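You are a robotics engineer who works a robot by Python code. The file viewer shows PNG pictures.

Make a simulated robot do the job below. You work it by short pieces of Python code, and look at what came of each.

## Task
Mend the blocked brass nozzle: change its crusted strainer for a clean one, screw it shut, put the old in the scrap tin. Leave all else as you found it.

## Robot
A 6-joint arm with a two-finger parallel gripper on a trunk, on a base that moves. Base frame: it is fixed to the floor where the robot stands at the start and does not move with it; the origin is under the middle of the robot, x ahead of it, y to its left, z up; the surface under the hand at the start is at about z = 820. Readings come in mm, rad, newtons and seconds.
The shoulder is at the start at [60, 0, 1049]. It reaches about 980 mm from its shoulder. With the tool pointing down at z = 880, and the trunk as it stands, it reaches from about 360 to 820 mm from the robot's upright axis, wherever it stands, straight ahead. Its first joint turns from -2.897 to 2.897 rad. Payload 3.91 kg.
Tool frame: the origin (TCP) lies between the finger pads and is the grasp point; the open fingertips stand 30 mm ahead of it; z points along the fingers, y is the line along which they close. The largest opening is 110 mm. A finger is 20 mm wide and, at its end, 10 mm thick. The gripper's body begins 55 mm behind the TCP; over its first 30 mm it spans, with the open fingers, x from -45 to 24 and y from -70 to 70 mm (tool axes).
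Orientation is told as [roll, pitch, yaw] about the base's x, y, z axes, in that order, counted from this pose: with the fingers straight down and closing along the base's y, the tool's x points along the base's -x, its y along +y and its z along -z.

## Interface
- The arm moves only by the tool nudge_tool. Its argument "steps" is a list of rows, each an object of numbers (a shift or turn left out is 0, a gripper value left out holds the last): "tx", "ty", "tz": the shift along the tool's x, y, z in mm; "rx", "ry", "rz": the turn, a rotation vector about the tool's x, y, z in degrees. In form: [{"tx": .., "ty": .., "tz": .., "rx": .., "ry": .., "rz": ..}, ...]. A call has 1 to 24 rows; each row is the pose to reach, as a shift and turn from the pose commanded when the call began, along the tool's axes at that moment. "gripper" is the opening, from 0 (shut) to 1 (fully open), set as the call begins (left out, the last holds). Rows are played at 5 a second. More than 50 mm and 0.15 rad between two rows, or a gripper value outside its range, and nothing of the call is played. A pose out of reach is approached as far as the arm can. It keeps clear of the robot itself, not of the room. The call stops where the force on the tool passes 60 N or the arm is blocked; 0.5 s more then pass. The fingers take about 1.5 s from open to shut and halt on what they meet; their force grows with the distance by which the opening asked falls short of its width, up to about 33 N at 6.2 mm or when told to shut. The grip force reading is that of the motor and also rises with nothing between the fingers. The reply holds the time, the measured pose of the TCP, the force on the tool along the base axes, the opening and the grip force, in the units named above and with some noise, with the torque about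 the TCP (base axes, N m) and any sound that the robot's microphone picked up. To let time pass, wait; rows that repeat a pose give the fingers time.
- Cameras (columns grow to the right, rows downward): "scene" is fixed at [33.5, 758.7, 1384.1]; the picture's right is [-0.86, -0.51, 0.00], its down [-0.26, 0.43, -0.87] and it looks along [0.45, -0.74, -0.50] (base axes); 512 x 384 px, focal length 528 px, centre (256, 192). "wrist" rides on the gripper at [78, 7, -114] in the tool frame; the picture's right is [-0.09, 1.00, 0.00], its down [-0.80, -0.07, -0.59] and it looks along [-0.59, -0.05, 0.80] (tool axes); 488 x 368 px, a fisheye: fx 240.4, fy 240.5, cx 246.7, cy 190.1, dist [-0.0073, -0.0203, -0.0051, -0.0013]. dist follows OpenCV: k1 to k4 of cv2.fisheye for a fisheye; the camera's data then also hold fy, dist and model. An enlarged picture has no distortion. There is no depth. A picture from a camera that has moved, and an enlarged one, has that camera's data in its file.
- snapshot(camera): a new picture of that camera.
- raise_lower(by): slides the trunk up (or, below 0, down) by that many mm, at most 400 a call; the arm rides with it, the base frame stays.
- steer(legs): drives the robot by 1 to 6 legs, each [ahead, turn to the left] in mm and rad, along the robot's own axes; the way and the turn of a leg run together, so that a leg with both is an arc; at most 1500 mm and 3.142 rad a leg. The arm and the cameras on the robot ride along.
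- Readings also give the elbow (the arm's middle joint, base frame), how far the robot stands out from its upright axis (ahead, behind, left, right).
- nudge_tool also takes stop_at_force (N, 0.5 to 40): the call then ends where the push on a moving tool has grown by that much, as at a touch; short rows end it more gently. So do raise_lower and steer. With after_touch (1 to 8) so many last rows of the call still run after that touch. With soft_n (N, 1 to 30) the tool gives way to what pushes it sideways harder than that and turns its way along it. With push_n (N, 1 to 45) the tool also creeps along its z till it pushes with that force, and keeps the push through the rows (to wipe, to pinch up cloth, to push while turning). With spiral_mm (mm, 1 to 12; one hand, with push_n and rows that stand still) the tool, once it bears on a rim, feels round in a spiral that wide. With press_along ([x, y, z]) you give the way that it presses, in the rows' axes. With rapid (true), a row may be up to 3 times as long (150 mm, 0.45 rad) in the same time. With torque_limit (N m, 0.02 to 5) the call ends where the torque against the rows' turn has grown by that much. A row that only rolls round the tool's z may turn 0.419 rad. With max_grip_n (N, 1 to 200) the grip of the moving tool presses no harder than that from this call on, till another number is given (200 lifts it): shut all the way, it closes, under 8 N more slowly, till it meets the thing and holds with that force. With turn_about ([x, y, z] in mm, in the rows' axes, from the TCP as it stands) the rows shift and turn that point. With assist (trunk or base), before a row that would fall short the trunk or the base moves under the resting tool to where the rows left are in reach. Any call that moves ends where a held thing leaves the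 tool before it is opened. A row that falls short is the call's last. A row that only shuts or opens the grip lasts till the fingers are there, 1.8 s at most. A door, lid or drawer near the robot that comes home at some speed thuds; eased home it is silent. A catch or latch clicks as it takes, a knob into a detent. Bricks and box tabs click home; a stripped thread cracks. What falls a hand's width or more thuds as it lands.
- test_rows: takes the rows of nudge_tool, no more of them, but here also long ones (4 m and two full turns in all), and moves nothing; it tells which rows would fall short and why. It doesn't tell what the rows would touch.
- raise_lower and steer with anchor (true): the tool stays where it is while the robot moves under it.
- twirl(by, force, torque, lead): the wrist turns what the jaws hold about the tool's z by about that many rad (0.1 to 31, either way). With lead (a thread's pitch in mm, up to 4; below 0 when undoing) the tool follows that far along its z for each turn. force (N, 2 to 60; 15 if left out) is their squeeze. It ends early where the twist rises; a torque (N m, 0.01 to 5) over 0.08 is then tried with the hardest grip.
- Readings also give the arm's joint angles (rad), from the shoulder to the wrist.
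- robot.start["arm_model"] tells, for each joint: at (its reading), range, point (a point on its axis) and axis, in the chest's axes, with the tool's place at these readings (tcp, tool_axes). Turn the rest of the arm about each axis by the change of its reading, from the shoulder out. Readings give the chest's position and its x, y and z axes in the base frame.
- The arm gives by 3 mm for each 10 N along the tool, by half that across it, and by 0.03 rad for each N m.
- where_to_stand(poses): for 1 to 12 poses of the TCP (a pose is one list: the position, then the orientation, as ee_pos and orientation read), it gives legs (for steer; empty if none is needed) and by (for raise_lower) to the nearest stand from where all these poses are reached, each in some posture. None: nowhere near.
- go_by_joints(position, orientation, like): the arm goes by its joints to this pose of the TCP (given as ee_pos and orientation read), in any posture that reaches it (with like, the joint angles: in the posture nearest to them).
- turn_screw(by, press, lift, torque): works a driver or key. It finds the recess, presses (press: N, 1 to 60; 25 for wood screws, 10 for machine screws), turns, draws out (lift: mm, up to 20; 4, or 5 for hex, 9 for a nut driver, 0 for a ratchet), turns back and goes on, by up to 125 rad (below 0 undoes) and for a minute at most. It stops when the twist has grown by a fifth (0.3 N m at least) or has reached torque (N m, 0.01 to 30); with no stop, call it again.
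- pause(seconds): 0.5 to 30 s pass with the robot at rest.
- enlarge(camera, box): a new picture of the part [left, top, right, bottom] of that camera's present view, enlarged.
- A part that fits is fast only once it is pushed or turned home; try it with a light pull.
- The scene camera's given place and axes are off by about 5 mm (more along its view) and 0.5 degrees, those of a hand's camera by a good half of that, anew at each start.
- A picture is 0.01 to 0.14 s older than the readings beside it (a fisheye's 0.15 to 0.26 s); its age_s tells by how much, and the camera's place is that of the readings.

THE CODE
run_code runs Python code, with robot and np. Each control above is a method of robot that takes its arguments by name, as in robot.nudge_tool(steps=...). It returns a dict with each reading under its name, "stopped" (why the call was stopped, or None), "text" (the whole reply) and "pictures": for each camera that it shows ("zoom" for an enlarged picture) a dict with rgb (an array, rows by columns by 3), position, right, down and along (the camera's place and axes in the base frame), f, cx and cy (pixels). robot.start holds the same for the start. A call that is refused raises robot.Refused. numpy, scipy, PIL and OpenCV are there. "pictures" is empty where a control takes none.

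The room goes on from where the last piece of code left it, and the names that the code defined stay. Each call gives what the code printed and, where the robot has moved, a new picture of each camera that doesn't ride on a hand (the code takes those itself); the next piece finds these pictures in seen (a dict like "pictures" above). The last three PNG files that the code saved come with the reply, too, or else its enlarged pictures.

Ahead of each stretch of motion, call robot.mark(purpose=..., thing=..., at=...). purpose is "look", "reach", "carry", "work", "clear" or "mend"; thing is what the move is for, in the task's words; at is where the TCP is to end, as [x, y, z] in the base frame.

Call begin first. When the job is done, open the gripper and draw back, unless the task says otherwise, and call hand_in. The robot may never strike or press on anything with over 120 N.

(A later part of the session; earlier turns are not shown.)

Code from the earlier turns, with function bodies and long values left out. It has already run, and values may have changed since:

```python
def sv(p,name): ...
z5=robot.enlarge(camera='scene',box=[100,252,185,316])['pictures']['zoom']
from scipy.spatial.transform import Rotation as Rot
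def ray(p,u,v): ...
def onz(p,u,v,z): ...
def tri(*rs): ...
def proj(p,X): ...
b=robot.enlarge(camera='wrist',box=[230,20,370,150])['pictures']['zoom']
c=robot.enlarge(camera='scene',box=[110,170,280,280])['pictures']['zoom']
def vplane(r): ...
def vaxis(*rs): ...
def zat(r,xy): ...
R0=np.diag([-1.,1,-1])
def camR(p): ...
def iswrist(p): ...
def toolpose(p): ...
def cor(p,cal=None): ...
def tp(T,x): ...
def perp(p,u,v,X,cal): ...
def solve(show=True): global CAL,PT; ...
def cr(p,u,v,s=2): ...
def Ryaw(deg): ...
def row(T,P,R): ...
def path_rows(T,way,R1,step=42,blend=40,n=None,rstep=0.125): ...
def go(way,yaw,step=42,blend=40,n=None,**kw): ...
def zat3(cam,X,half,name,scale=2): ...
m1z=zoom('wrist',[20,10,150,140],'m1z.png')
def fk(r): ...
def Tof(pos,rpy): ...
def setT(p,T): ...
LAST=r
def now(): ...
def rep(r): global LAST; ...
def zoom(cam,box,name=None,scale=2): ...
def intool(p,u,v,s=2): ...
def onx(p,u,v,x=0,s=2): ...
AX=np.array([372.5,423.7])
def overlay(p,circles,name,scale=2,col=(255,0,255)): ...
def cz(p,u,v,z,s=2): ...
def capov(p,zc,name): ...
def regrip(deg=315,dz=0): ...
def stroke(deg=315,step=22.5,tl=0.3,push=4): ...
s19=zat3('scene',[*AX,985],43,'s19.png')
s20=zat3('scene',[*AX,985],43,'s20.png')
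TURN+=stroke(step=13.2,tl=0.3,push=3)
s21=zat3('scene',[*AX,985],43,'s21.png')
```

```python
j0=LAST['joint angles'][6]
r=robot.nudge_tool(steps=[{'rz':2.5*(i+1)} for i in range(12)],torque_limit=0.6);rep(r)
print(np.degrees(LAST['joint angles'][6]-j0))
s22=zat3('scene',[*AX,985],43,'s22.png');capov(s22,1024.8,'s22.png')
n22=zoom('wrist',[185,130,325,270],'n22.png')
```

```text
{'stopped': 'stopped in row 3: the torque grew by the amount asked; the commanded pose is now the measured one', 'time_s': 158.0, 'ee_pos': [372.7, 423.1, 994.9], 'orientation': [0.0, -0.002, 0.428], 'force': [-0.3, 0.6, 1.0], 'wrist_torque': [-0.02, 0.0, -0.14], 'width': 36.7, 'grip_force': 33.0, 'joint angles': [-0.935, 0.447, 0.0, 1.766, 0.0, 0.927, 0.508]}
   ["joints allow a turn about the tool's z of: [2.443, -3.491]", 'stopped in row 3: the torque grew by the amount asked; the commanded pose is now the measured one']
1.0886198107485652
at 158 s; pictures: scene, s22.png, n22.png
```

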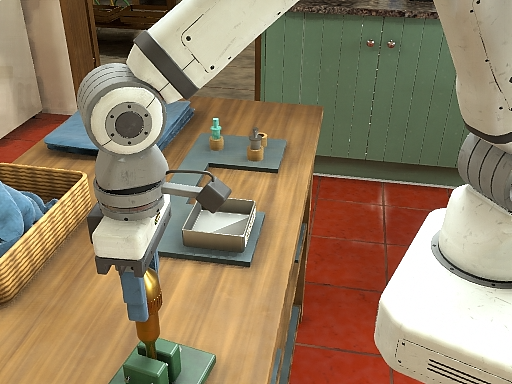

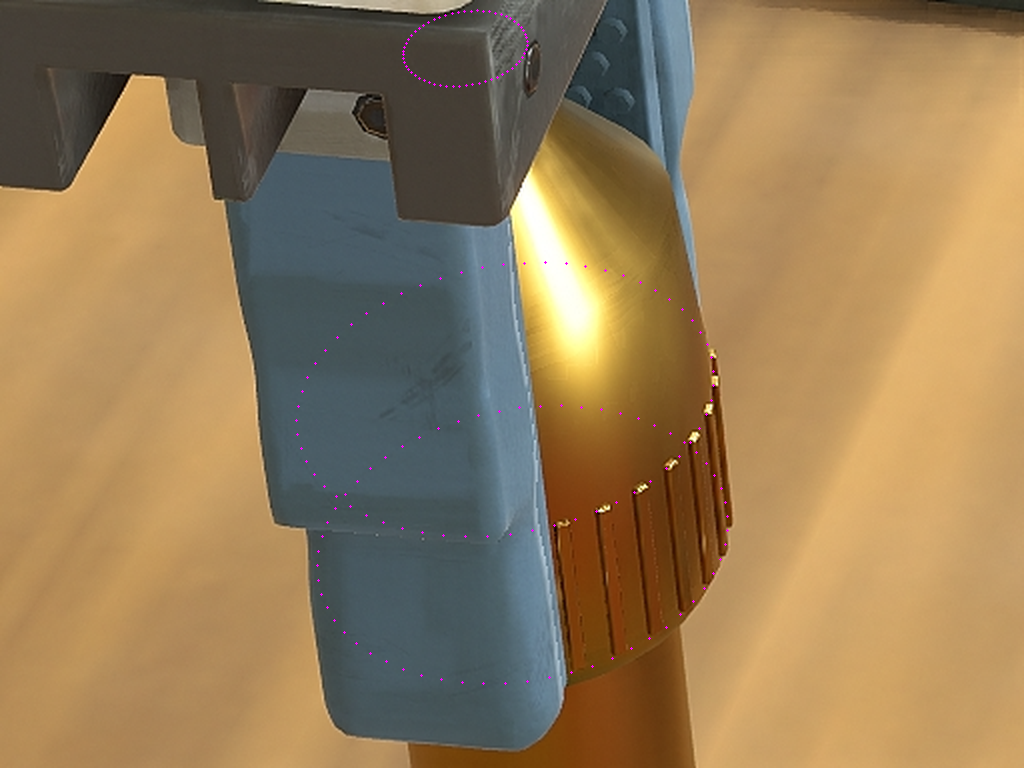

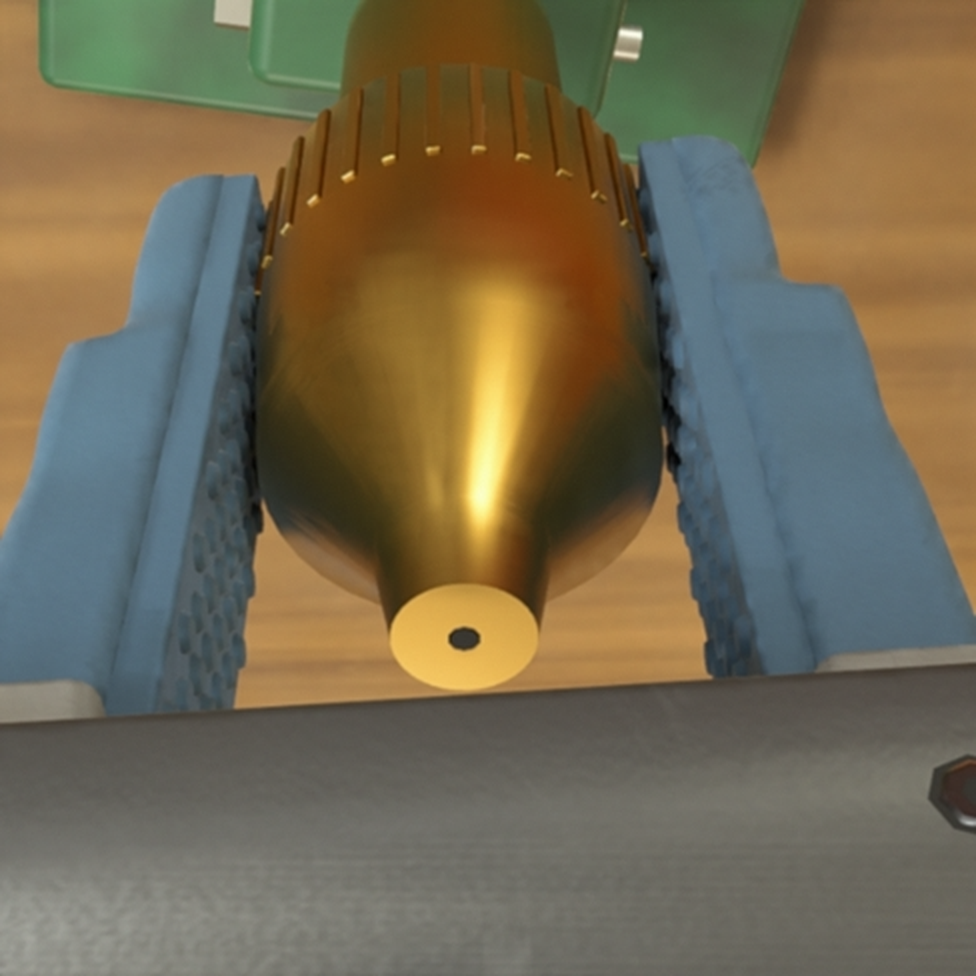

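```python
robot.mark(purpose='clear',thing='brass nozzle cap',at=[*AX,1085])
r=robot.nudge_tool(steps=[{'tz':0}],gripper=0.48);rep(r)
P=now()[0];O=np.array([696.6,-187.6])
robot.mark(purpose='reach',thing='old strainer',at=[*O,917.5])
rows=path_rows(now(),[[P[0],P[1],1100],[*O,1000],[*O,921]],Ryaw(35),step=46,blend=36)
print(len(rows),rows[:4])
r=robot.nudge_tool(steps=rows);rep(r)
s23=zoom('scene',[100,252,185,316],'s23.png');capov(s23,1024.8,'s23.png')
s24=zoom('scene',[190,96,275,160],'s24.png');n24=zat3('wrist',[*O,885],45,'n24.png')
```

```text
{'stopped': None, 'time_s': 158.8, 'ee_pos': [372.8, 423.2, 994.7], 'orientation': [-0.001, -0.002, 0.435], 'force': [0.7, -0.3, 0.4], 'wrist_torque': [0.01, -0.01, 0.03], 'width': 52.4, 'grip_force': 0.1, 'joint angles': [-0.935, 0.449, 0.0, 1.766, 0.0, 0.927, 0.499]}
   ['mean force: [0.0, -0.25, 0.15]', "joints allow a turn about the tool's z of: [2.443, -3.491]"]
21 [{'tx': -0.03, 'ty': -0.015, 'tz': -15.008, 'rx': -0.001, 'ry': 0.002, 'rz': -0.177}, {'tx': -0.09, 'ty': -0.045, 'tz': -45.025, 'rx': -0.004, 'ry': 0.006, 'rz': -0.53}, {'tx': -0.408, 'ty': -4.454, 'tz': -89.346, 'rx': -0.007, 'ry': 0.012, 'rz': -1.061}, {'tx': -2.569, 'ty': -45.264, 'tz': -98.708, 'rx': -0.011, 'ry': 0.017, 'rz': -1.591}]
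{'stopped': None, 'time_s': 163.5, 'ee_pos': [695.6, -187.6, 920.3], 'orientation': [0.001, -0.001, 0.608], 'force': [0.2, 1.3, -0.6], 'wrist_torque': [-0.02, 0.02, -0.01], 'width': 52.4, 'grip_force': 0.1, 'joint angles': [0.288, 0.848, 0.0, 1.264, 0.002, 1.028, -0.897]}
   ["joints allow a turn about the tool's z of: [3.84, -2.094]"]
at 163 s; pictures: scene, s23.png, s24.png, n24.png
```

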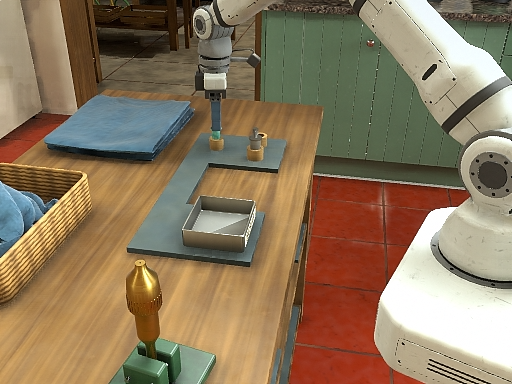

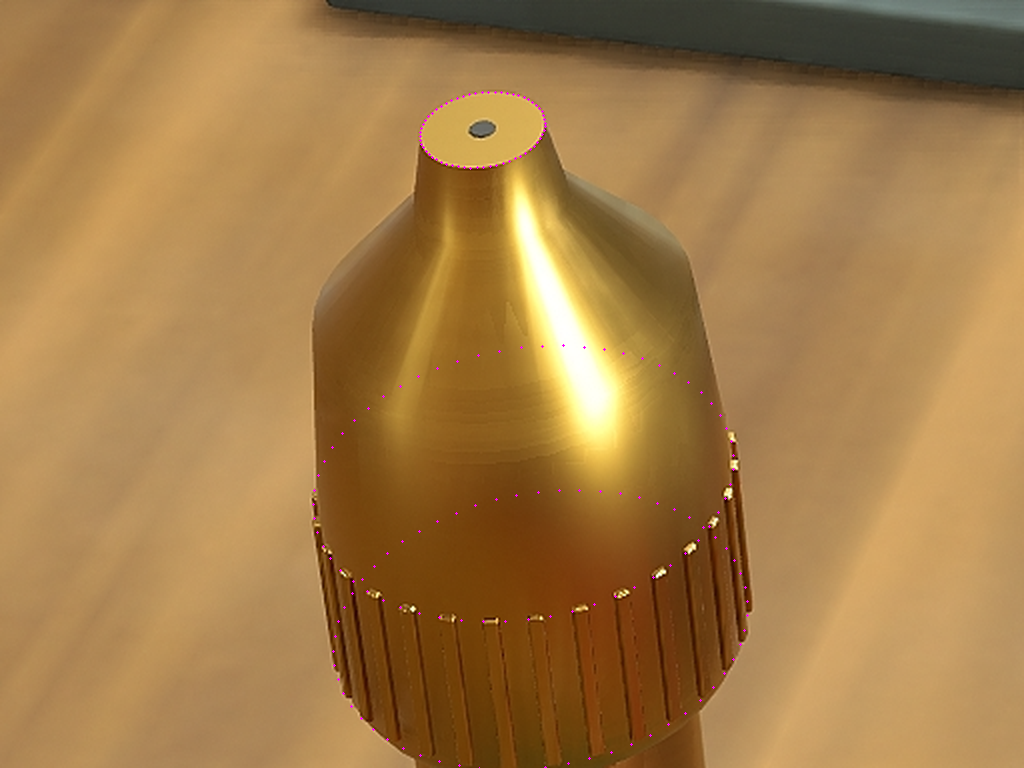

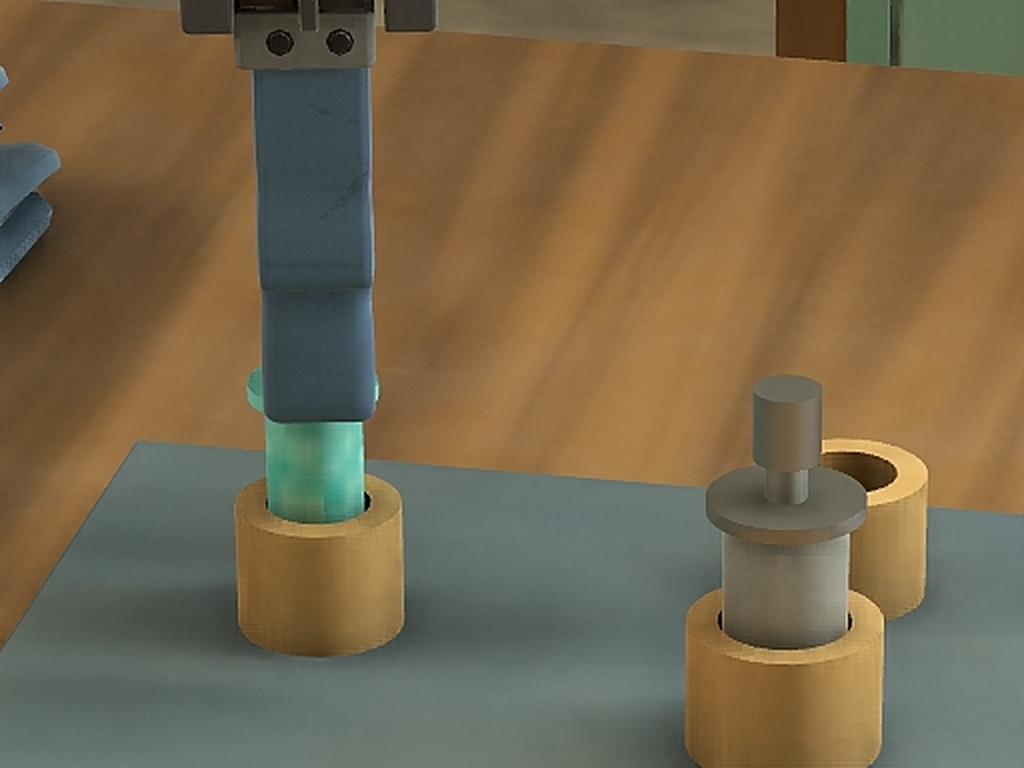

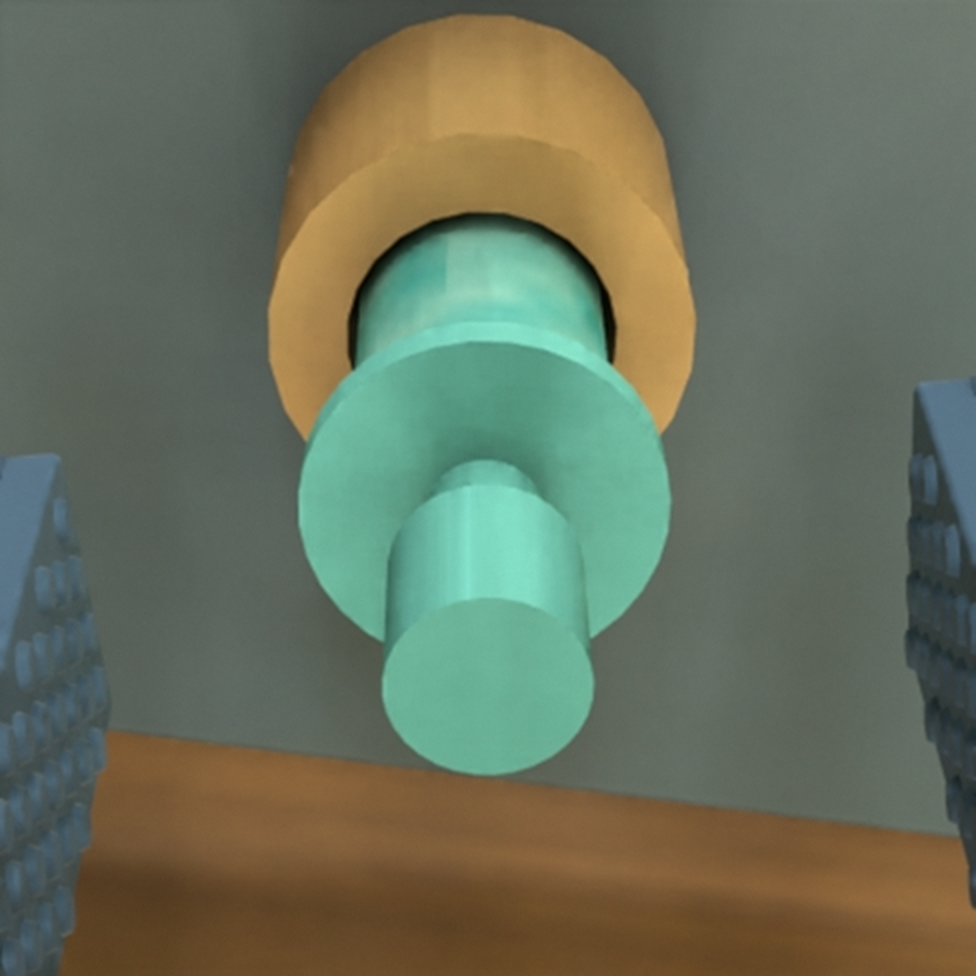

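```python
TC=np.array([tri(cr(c,u,v,1),cr(b,u2,v2,1),cr(m1z,u3,v3))[0] for (u,v),(u2,v2),(u3,v3) in [((437,120),(63,261),(196,405)),((273,104),(135,437),(331,716)),((219,206),(325,354),(585,797)),((404,224),(285,144),(527,535))]])
print(TC,TC.mean(0));tc=TC.mean(0)
e=(TC[1]-TC[0]+TC[2]-TC[3])[:2];print(np.linalg.norm(e)/2);e/=np.linalg.norm(e);ya=np.degrees(np.arctan2(e[1],e[0]));print(ya)
def path2(T,way,R1,s0,s1,step=40,blend=40,n=None):
    rows=path_rows(T,way,T[1],step,blend,n)
    P=np.array([[0,0,0]]+[[q['tx'],q['ty'],q['tz']] for q in rows]);L=np.cumsum(np.linalg.norm(np.diff(P,axis=0),axis=1))
    rv=np.degrees(Rot.from_matrix(T[1].T@R1).as_rotvec())
    for q,l in zip(rows,L):
        f=np.clip((l-s0)/(L[-1]-s1-s0),0,1);q['rx'],q['ry'],q['rz']=[float(x) for x in rv*f]
    return rows
th=45
Rt=Rot.from_euler('z',ya,degrees=True).as_matrix()@Rot.from_euler('y',-th,degrees=True).as_matrix()@R0
print(Rt[:,2])
footP=np.array([*(tc[:2]+31*e),833+6.5])
Pt=footP-Rt@np.array([0,0,82.]);print(Pt)
for nm,x in (('cam',[110,7,-100]),('body',[24,0,-45]),('finger',[10,0,30])):
    X=Pt+Rt@np.array(x);print(nm,X.round(),((X[:2]-tc[:2])@e).round())
P=now()[0]
rows=path2(now(),[[P[0],P[1],1000],[Pt[0],Pt[1],985],Pt+[0,0,12]],Rt,60,40)
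print(len(rows),robot.test_rows(steps=rows)['text'])
```

```text
[[462.7  25.1 867.8]
 [562.5  61.1 866.3]
 [522.  169.2 865.6]
 [421.9 132.3 868. ]] [492.275  96.925 866.925]
106.38893269508814
20.036019694120938
[ 0.66431085  0.24226244 -0.70710678]
[466.92530996  87.68041569 897.48275606]
cam [325.  43. 890.] -175.0
body [421.  71. 912.] -76.0
finger [480.  93. 869.] -13.0
15 would fall short: row 13, 14, 15 (row 13: joint 3 at its end (1 is at the shoulder); short by 24.0 mm and 0.052 rad; the last pose is in reach with the trunk moved by -100.0 mm; with assist the robot looks for a place from which the rows are in reach)
at 163 s; pictures: scene
```

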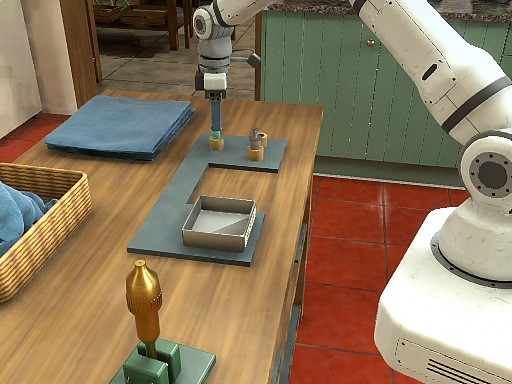

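```python
ya2=ya+90;e2=np.array([np.cos(np.radians(ya2)),np.sin(np.radians(ya2))])
for th in (50,):
    Rt=Rot.from_euler('z',ya2,degrees=True).as_matrix()@Rot.from_euler('y',-th,degrees=True).as_matrix()@R0
    footP=np.array([*(tc[:2]+33*e2),833+6.5]);Pt=footP-Rt@np.array([0,0,82.]);print(Pt)
    for nm,x in (('cam',[115,7,-110]),('cam2',[115,7,-160]),('body',[24,0,-45]),('finger',[10,0,30]),('finger2',[10,0,-30])):
        X=Pt+Rt@np.array(x);print(nm,X.round(),((X[:2]-tc[:2])@e2).round())
    way=[[P[0],P[1],1005],[Pt[0],Pt[1],990],Pt+[0,0,12]]
    rows=path2(now(),way,Rt,60,30,step=33)
    print(len(rows),robot.test_rows(steps=rows+[row(now(),Pt-[0,0,6],Rt),row(now(),Pt-Rt[:,2]*70+[0,0,30],Rt)])['text'])
    T=now()
    for q in rows:
        Rq=T[1]@Rot.from_rotvec([q['rx'],q['ry'],q['rz']],degrees=True).as_matrix();Pq=tp(T,[q['tx'],q['ty'],q['tz']])
        print(Pq.round(),(Pq+Rq@[0,0,82]).round(),(Pq+Rq@[115,7,-110]).round(),round(np.linalg.norm([q['rx'],q['ry'],q['rz']]),1))
```

```text
[502.4901625   68.91387539 892.20858399]
cam [550. -82. 875.] -188.0
cam2 [ 563. -118.  907.] -226.0
body [520.  22. 903.] -80.0
finger [497.  84. 865.] -13.0
finger2 [513.  41. 904.] -59.0
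16 every row is in reach
[ 696. -188.  931.] [ 696. -187.  849.] [ 597. -248. 1041.] 0.0
[ 696. -188.  953.] [ 696. -187.  871.] [ 597. -248. 1063.] 0.0
[ 693. -184.  986.] [ 694. -183.  904.] [ 596. -248. 1094.] 1.4
[ 677. -164. 1003.] [ 679. -156.  921.] [ 585. -245. 1104.] 8.9
[ 658. -137. 1002.] [ 660. -123.  921.] [ 572. -236. 1093.] 16.7
[ 638. -111. 1001.] [641. -90. 921.] [ 562. -225. 1081.] 24.6
[618. -85. 999.] [620. -57. 922.] [ 554. -213. 1068.] 32.5
[598. -58. 997.] [599. -25. 923.] [ 547. -198. 1055.] 40.4
[578. -32. 996.] [577.   8. 924.] [ 542. -180. 1041.] 48.3
[559.  -6. 994.] [554.  39. 926.] [ 537. -160. 1026.] 56.2
[539.  21. 993.] [531.  70. 928.] [ 534. -137. 1012.] 64.1
[519.  47. 990.] [507. 100. 929.] [ 532. -112.  997.] 72.0
[504.  66. 970.] [488. 123. 913.] [534. -90. 965.] 79.6
[502.  69. 937.] [481. 128. 884.] [549. -83. 921.] 87.4
[502.  69. 915.] [481. 128. 862.] [550. -82. 898.] 88.2
[502.  69. 904.] [481. 128. 852.] [550. -82. 887.] 88.2
at 163 s; pictures: scene
```

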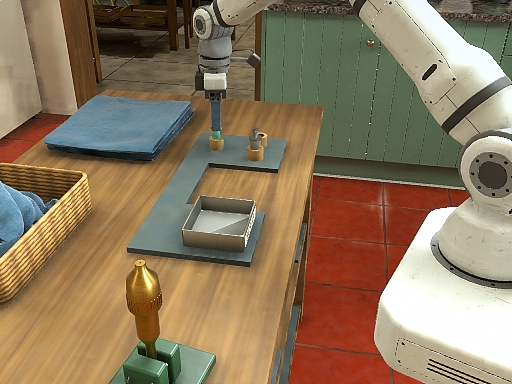

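```python
r=robot.nudge_tool(steps=[{'tx':-1.0,'ty':0.0,'tz':2.5}],gripper=0.0);rep(r)
if LAST['grip_force']<20: r=robot.nudge_tool(steps=[{'tz':0}],gripper=0.0);rep(r)
assert 9<LAST['width']<14
P=now()[0]
robot.mark(purpose='carry',thing='old strainer',at=[float(x) for x in Pt])
rows=path2(now(),[[P[0],P[1],1005],[Pt[0],Pt[1],990],Pt+[0,0,12]],Rt,60,30,step=32)
r=robot.nudge_tool(steps=rows);rep(r)
s25=zoom('scene',[160,150,290,248],'s25.png');n25=zoom('wrist',[150,50,350,250],'n25.png')
```

```text
{'stopped': None, 'time_s': 164.4, 'ee_pos': [696.2, -186.8, 918.1], 'orientation': [0.001, -0.001, 0.608], 'force': [0.4, -0.8, 0.3], 'wrist_torque': [-0.03, -0.03, -0.02], 'width': 11.7, 'grip_force': 32.4, 'joint angles': [0.286, 0.855, 0.0, 1.26, 0.002, 1.025, -0.895]}
   ["joints allow a turn about the tool's z of: [3.84, -2.094]"]
{'stopped': None, 'time_s': 168.1, 'ee_pos': [502.4, 67.5, 905.6], 'orientation': [0.007, -0.869, 1.917], 'force': [-0.4, 0.2, 0.2], 'wrist_torque': [0.02, -0.01, 0.03], 'width': 11.6, 'grip_force': 32.9, 'joint angles': [0.157, 0.679, 0.0, 1.925, 0.798, 1.199, -2.637]}
   ["joints allow a turn about the tool's z of: [5.585, -0.349]"]
at 168 s; pictures: scene, s25.png, n25.png
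```

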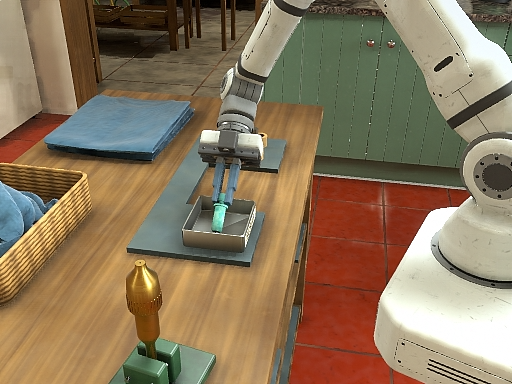

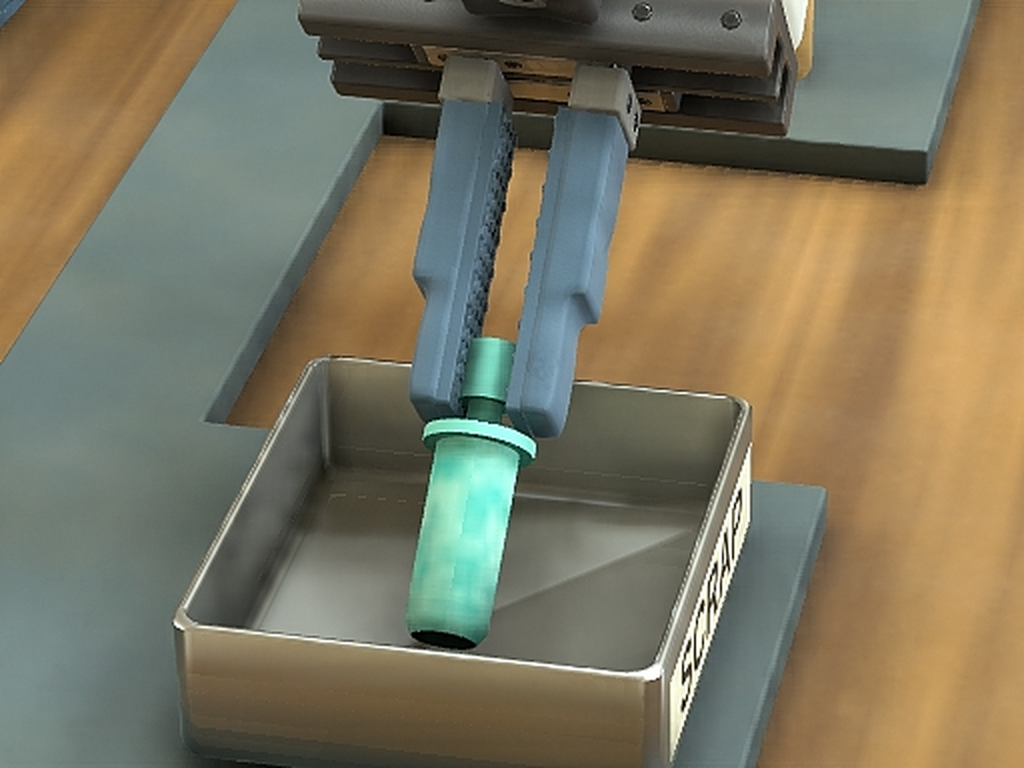

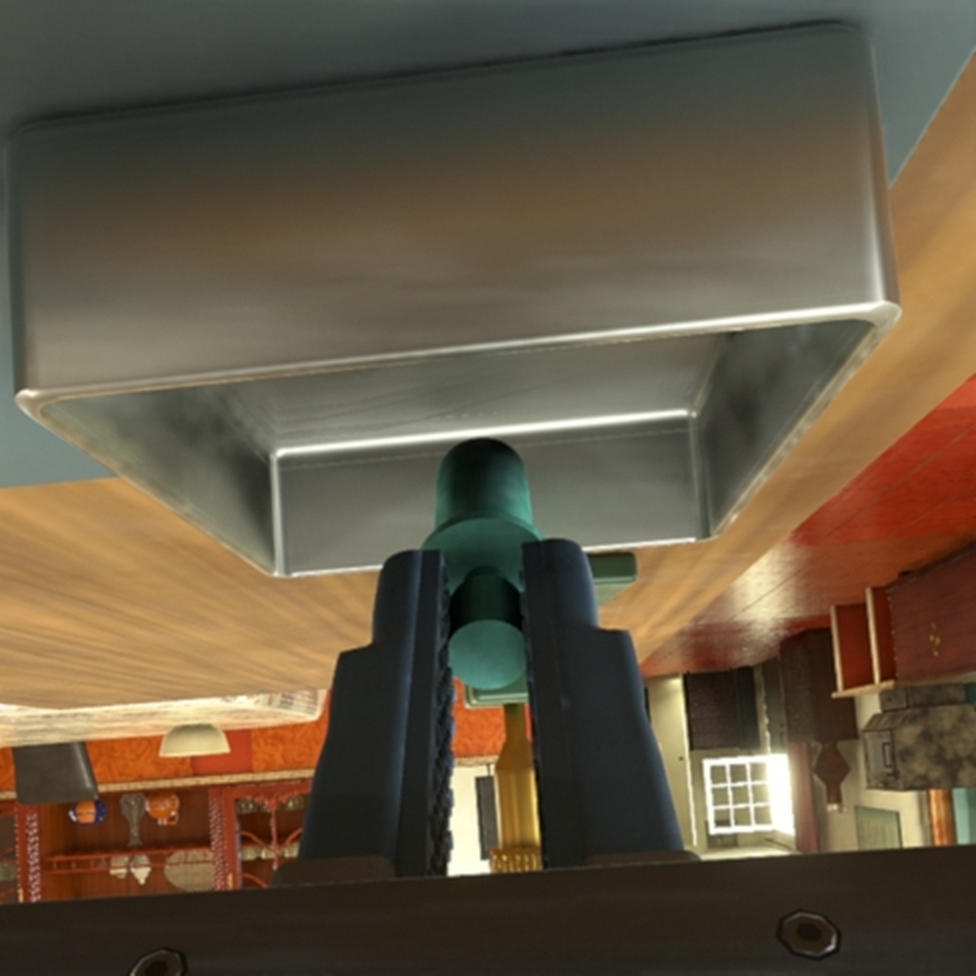

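```python
T=now()
r=robot.nudge_tool(steps=[row(T,T[0]-[0,0,z],T[1]) for z in (3,6,8.5,10.5,12,13.5,15,16.5)],stop_at_force=2);rep(r)
robot.mark(purpose='clear',thing='old strainer',at=[510,30,1060])
r=robot.nudge_tool(steps=[{'tz':0}],gripper=0.36);rep(r)
P=now()[0]
rows=path2(now(),[P-Rt[:,2]*25+[0,0,45],[510,30,1060]],Ryaw(85),35,0,step=22,blend=25)
r=robot.nudge_tool(steps=rows);rep(r)
s26=zoom('scene',[160,170,290,268],'s26.png');n26=zat3('wrist',[*tc[:2],840],90,'n26.png')
s27=zoom('scene',[80,240,240,384],'s27.png')
```

```text
{'stopped': "stopped in row 7: the force on the tool changed by as much as was asked; the commanded pose now lies on the row's line, as far along as the tool got", 'time_s': 169.9, 'ee_pos': [502.3, 67.9, 895.5], 'orientation': [0.007, -0.869, 1.917], 'force': [-0.5, -0.4, 0.8], 'wrist_torque': [0.04, 0.0, -0.02], 'width': 11.6, 'grip_force': 32.9, 'joint angles': [0.157, 0.702, 0.0, 1.923, 0.803, 1.183, -2.653]}
   ["joints allow a turn about the tool's z of: [5.585, -0.349]", "stopped in row 7: the force on the tool changed by as much as was asked; the commanded pose now lies on the row's line, as far along as the tool got"]
{'stopped': None, 'time_s': 170.7, 'ee_pos': [501.8, 68.1, 895.3], 'orientation': [0.007, -0.869, 1.917], 'force': [-0.5, 0.6, -0.9], 'wrist_torque': [0.03, 0.01, 0.0], 'width': 39.6, 'grip_force': 0.1, 'joint angles': [0.157, 0.702, 0.0, 1.925, 0.803, 1.183, -2.653]}
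   ['mean force: [0.09, 0.22, 0.4]', "joints allow a turn about the tool's z of: [5.585, -0.349]"]
Traceback (most recent call last):
  File "code43", line 8, in <module>
    r=robot.nudge_tool(steps=rows);rep(r)
Refused: row 4 steps farther than a row can; nothing moved
at 171 s; pictures: scene
```

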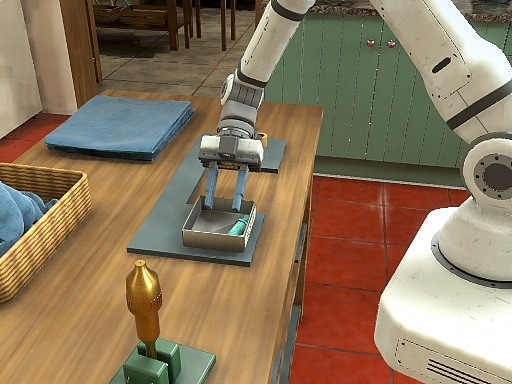

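```python
rows=path2(now(),[P-Rt[:,2]*25+[0,0,45],[510,30,1060]],Ryaw(95),25,0,step=19,blend=25)
robot.mark(purpose='clear',thing='old strainer',at=[510,30,1060])
r=robot.nudge_tool(steps=rows,gripper=0.55);rep(r)
s26=zoom('scene',[160,110,330,268],'s26.png');n26=zat3('wrist',[*tc[:2],840],90,'n26.png')
s27=zoom('scene',[80,240,240,384],'s27.png')
```

```text
{'stopped': None, 'time_s': 173.6, 'ee_pos': [510.4, 29.3, 1059.1], 'orientation': [-0.005, -0.006, 1.656], 'force': [1.0, -0.2, 0.8], 'wrist_torque': [0.03, 0.0, -0.02], 'width': 60.5, 'grip_force': 0.0, 'joint angles': [-0.063, 0.204, 0.0, 1.939, 0.007, 0.993, -1.595]}
   ["joints allow a turn about the tool's z of: [4.538, -1.396]"]
at 174 s; pictures: scene, s26.png, n26.png, s27.png
```

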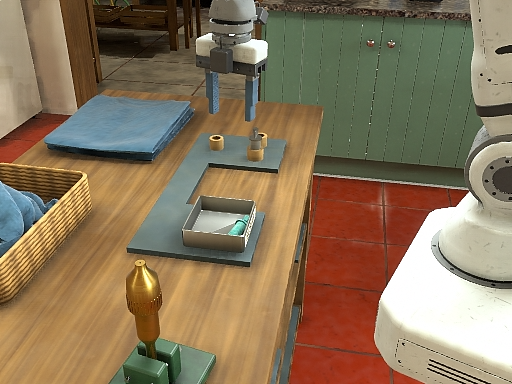

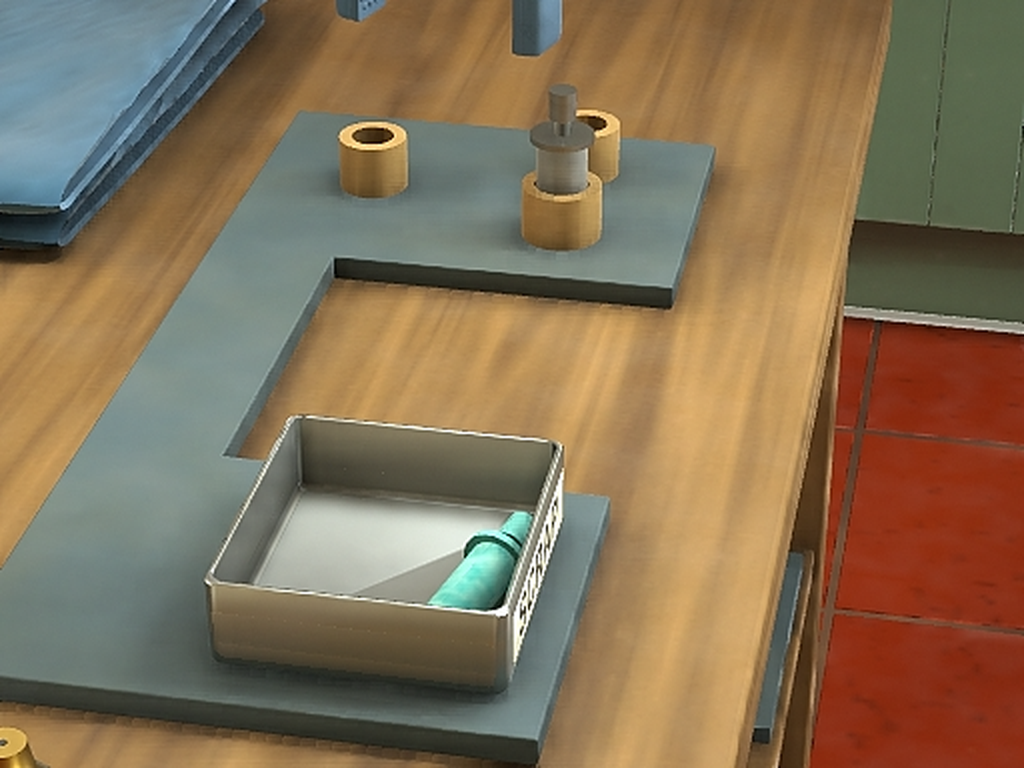

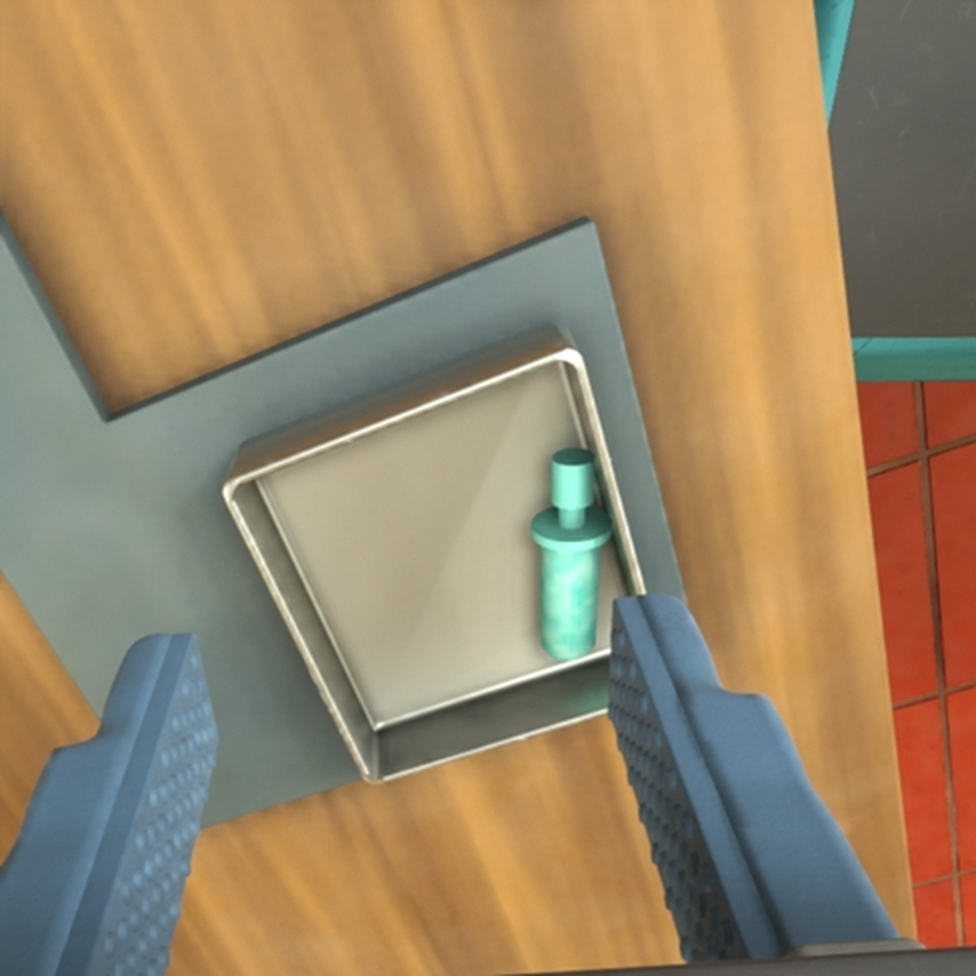

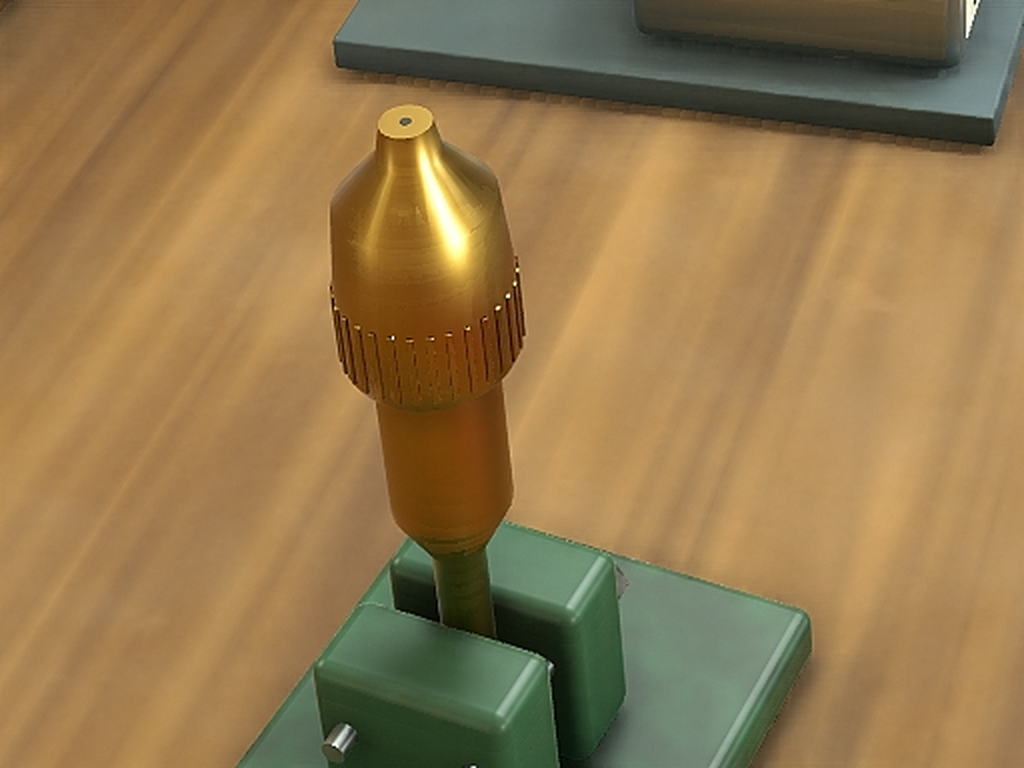

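Request:
hand_in()

```text
Handed in.
```

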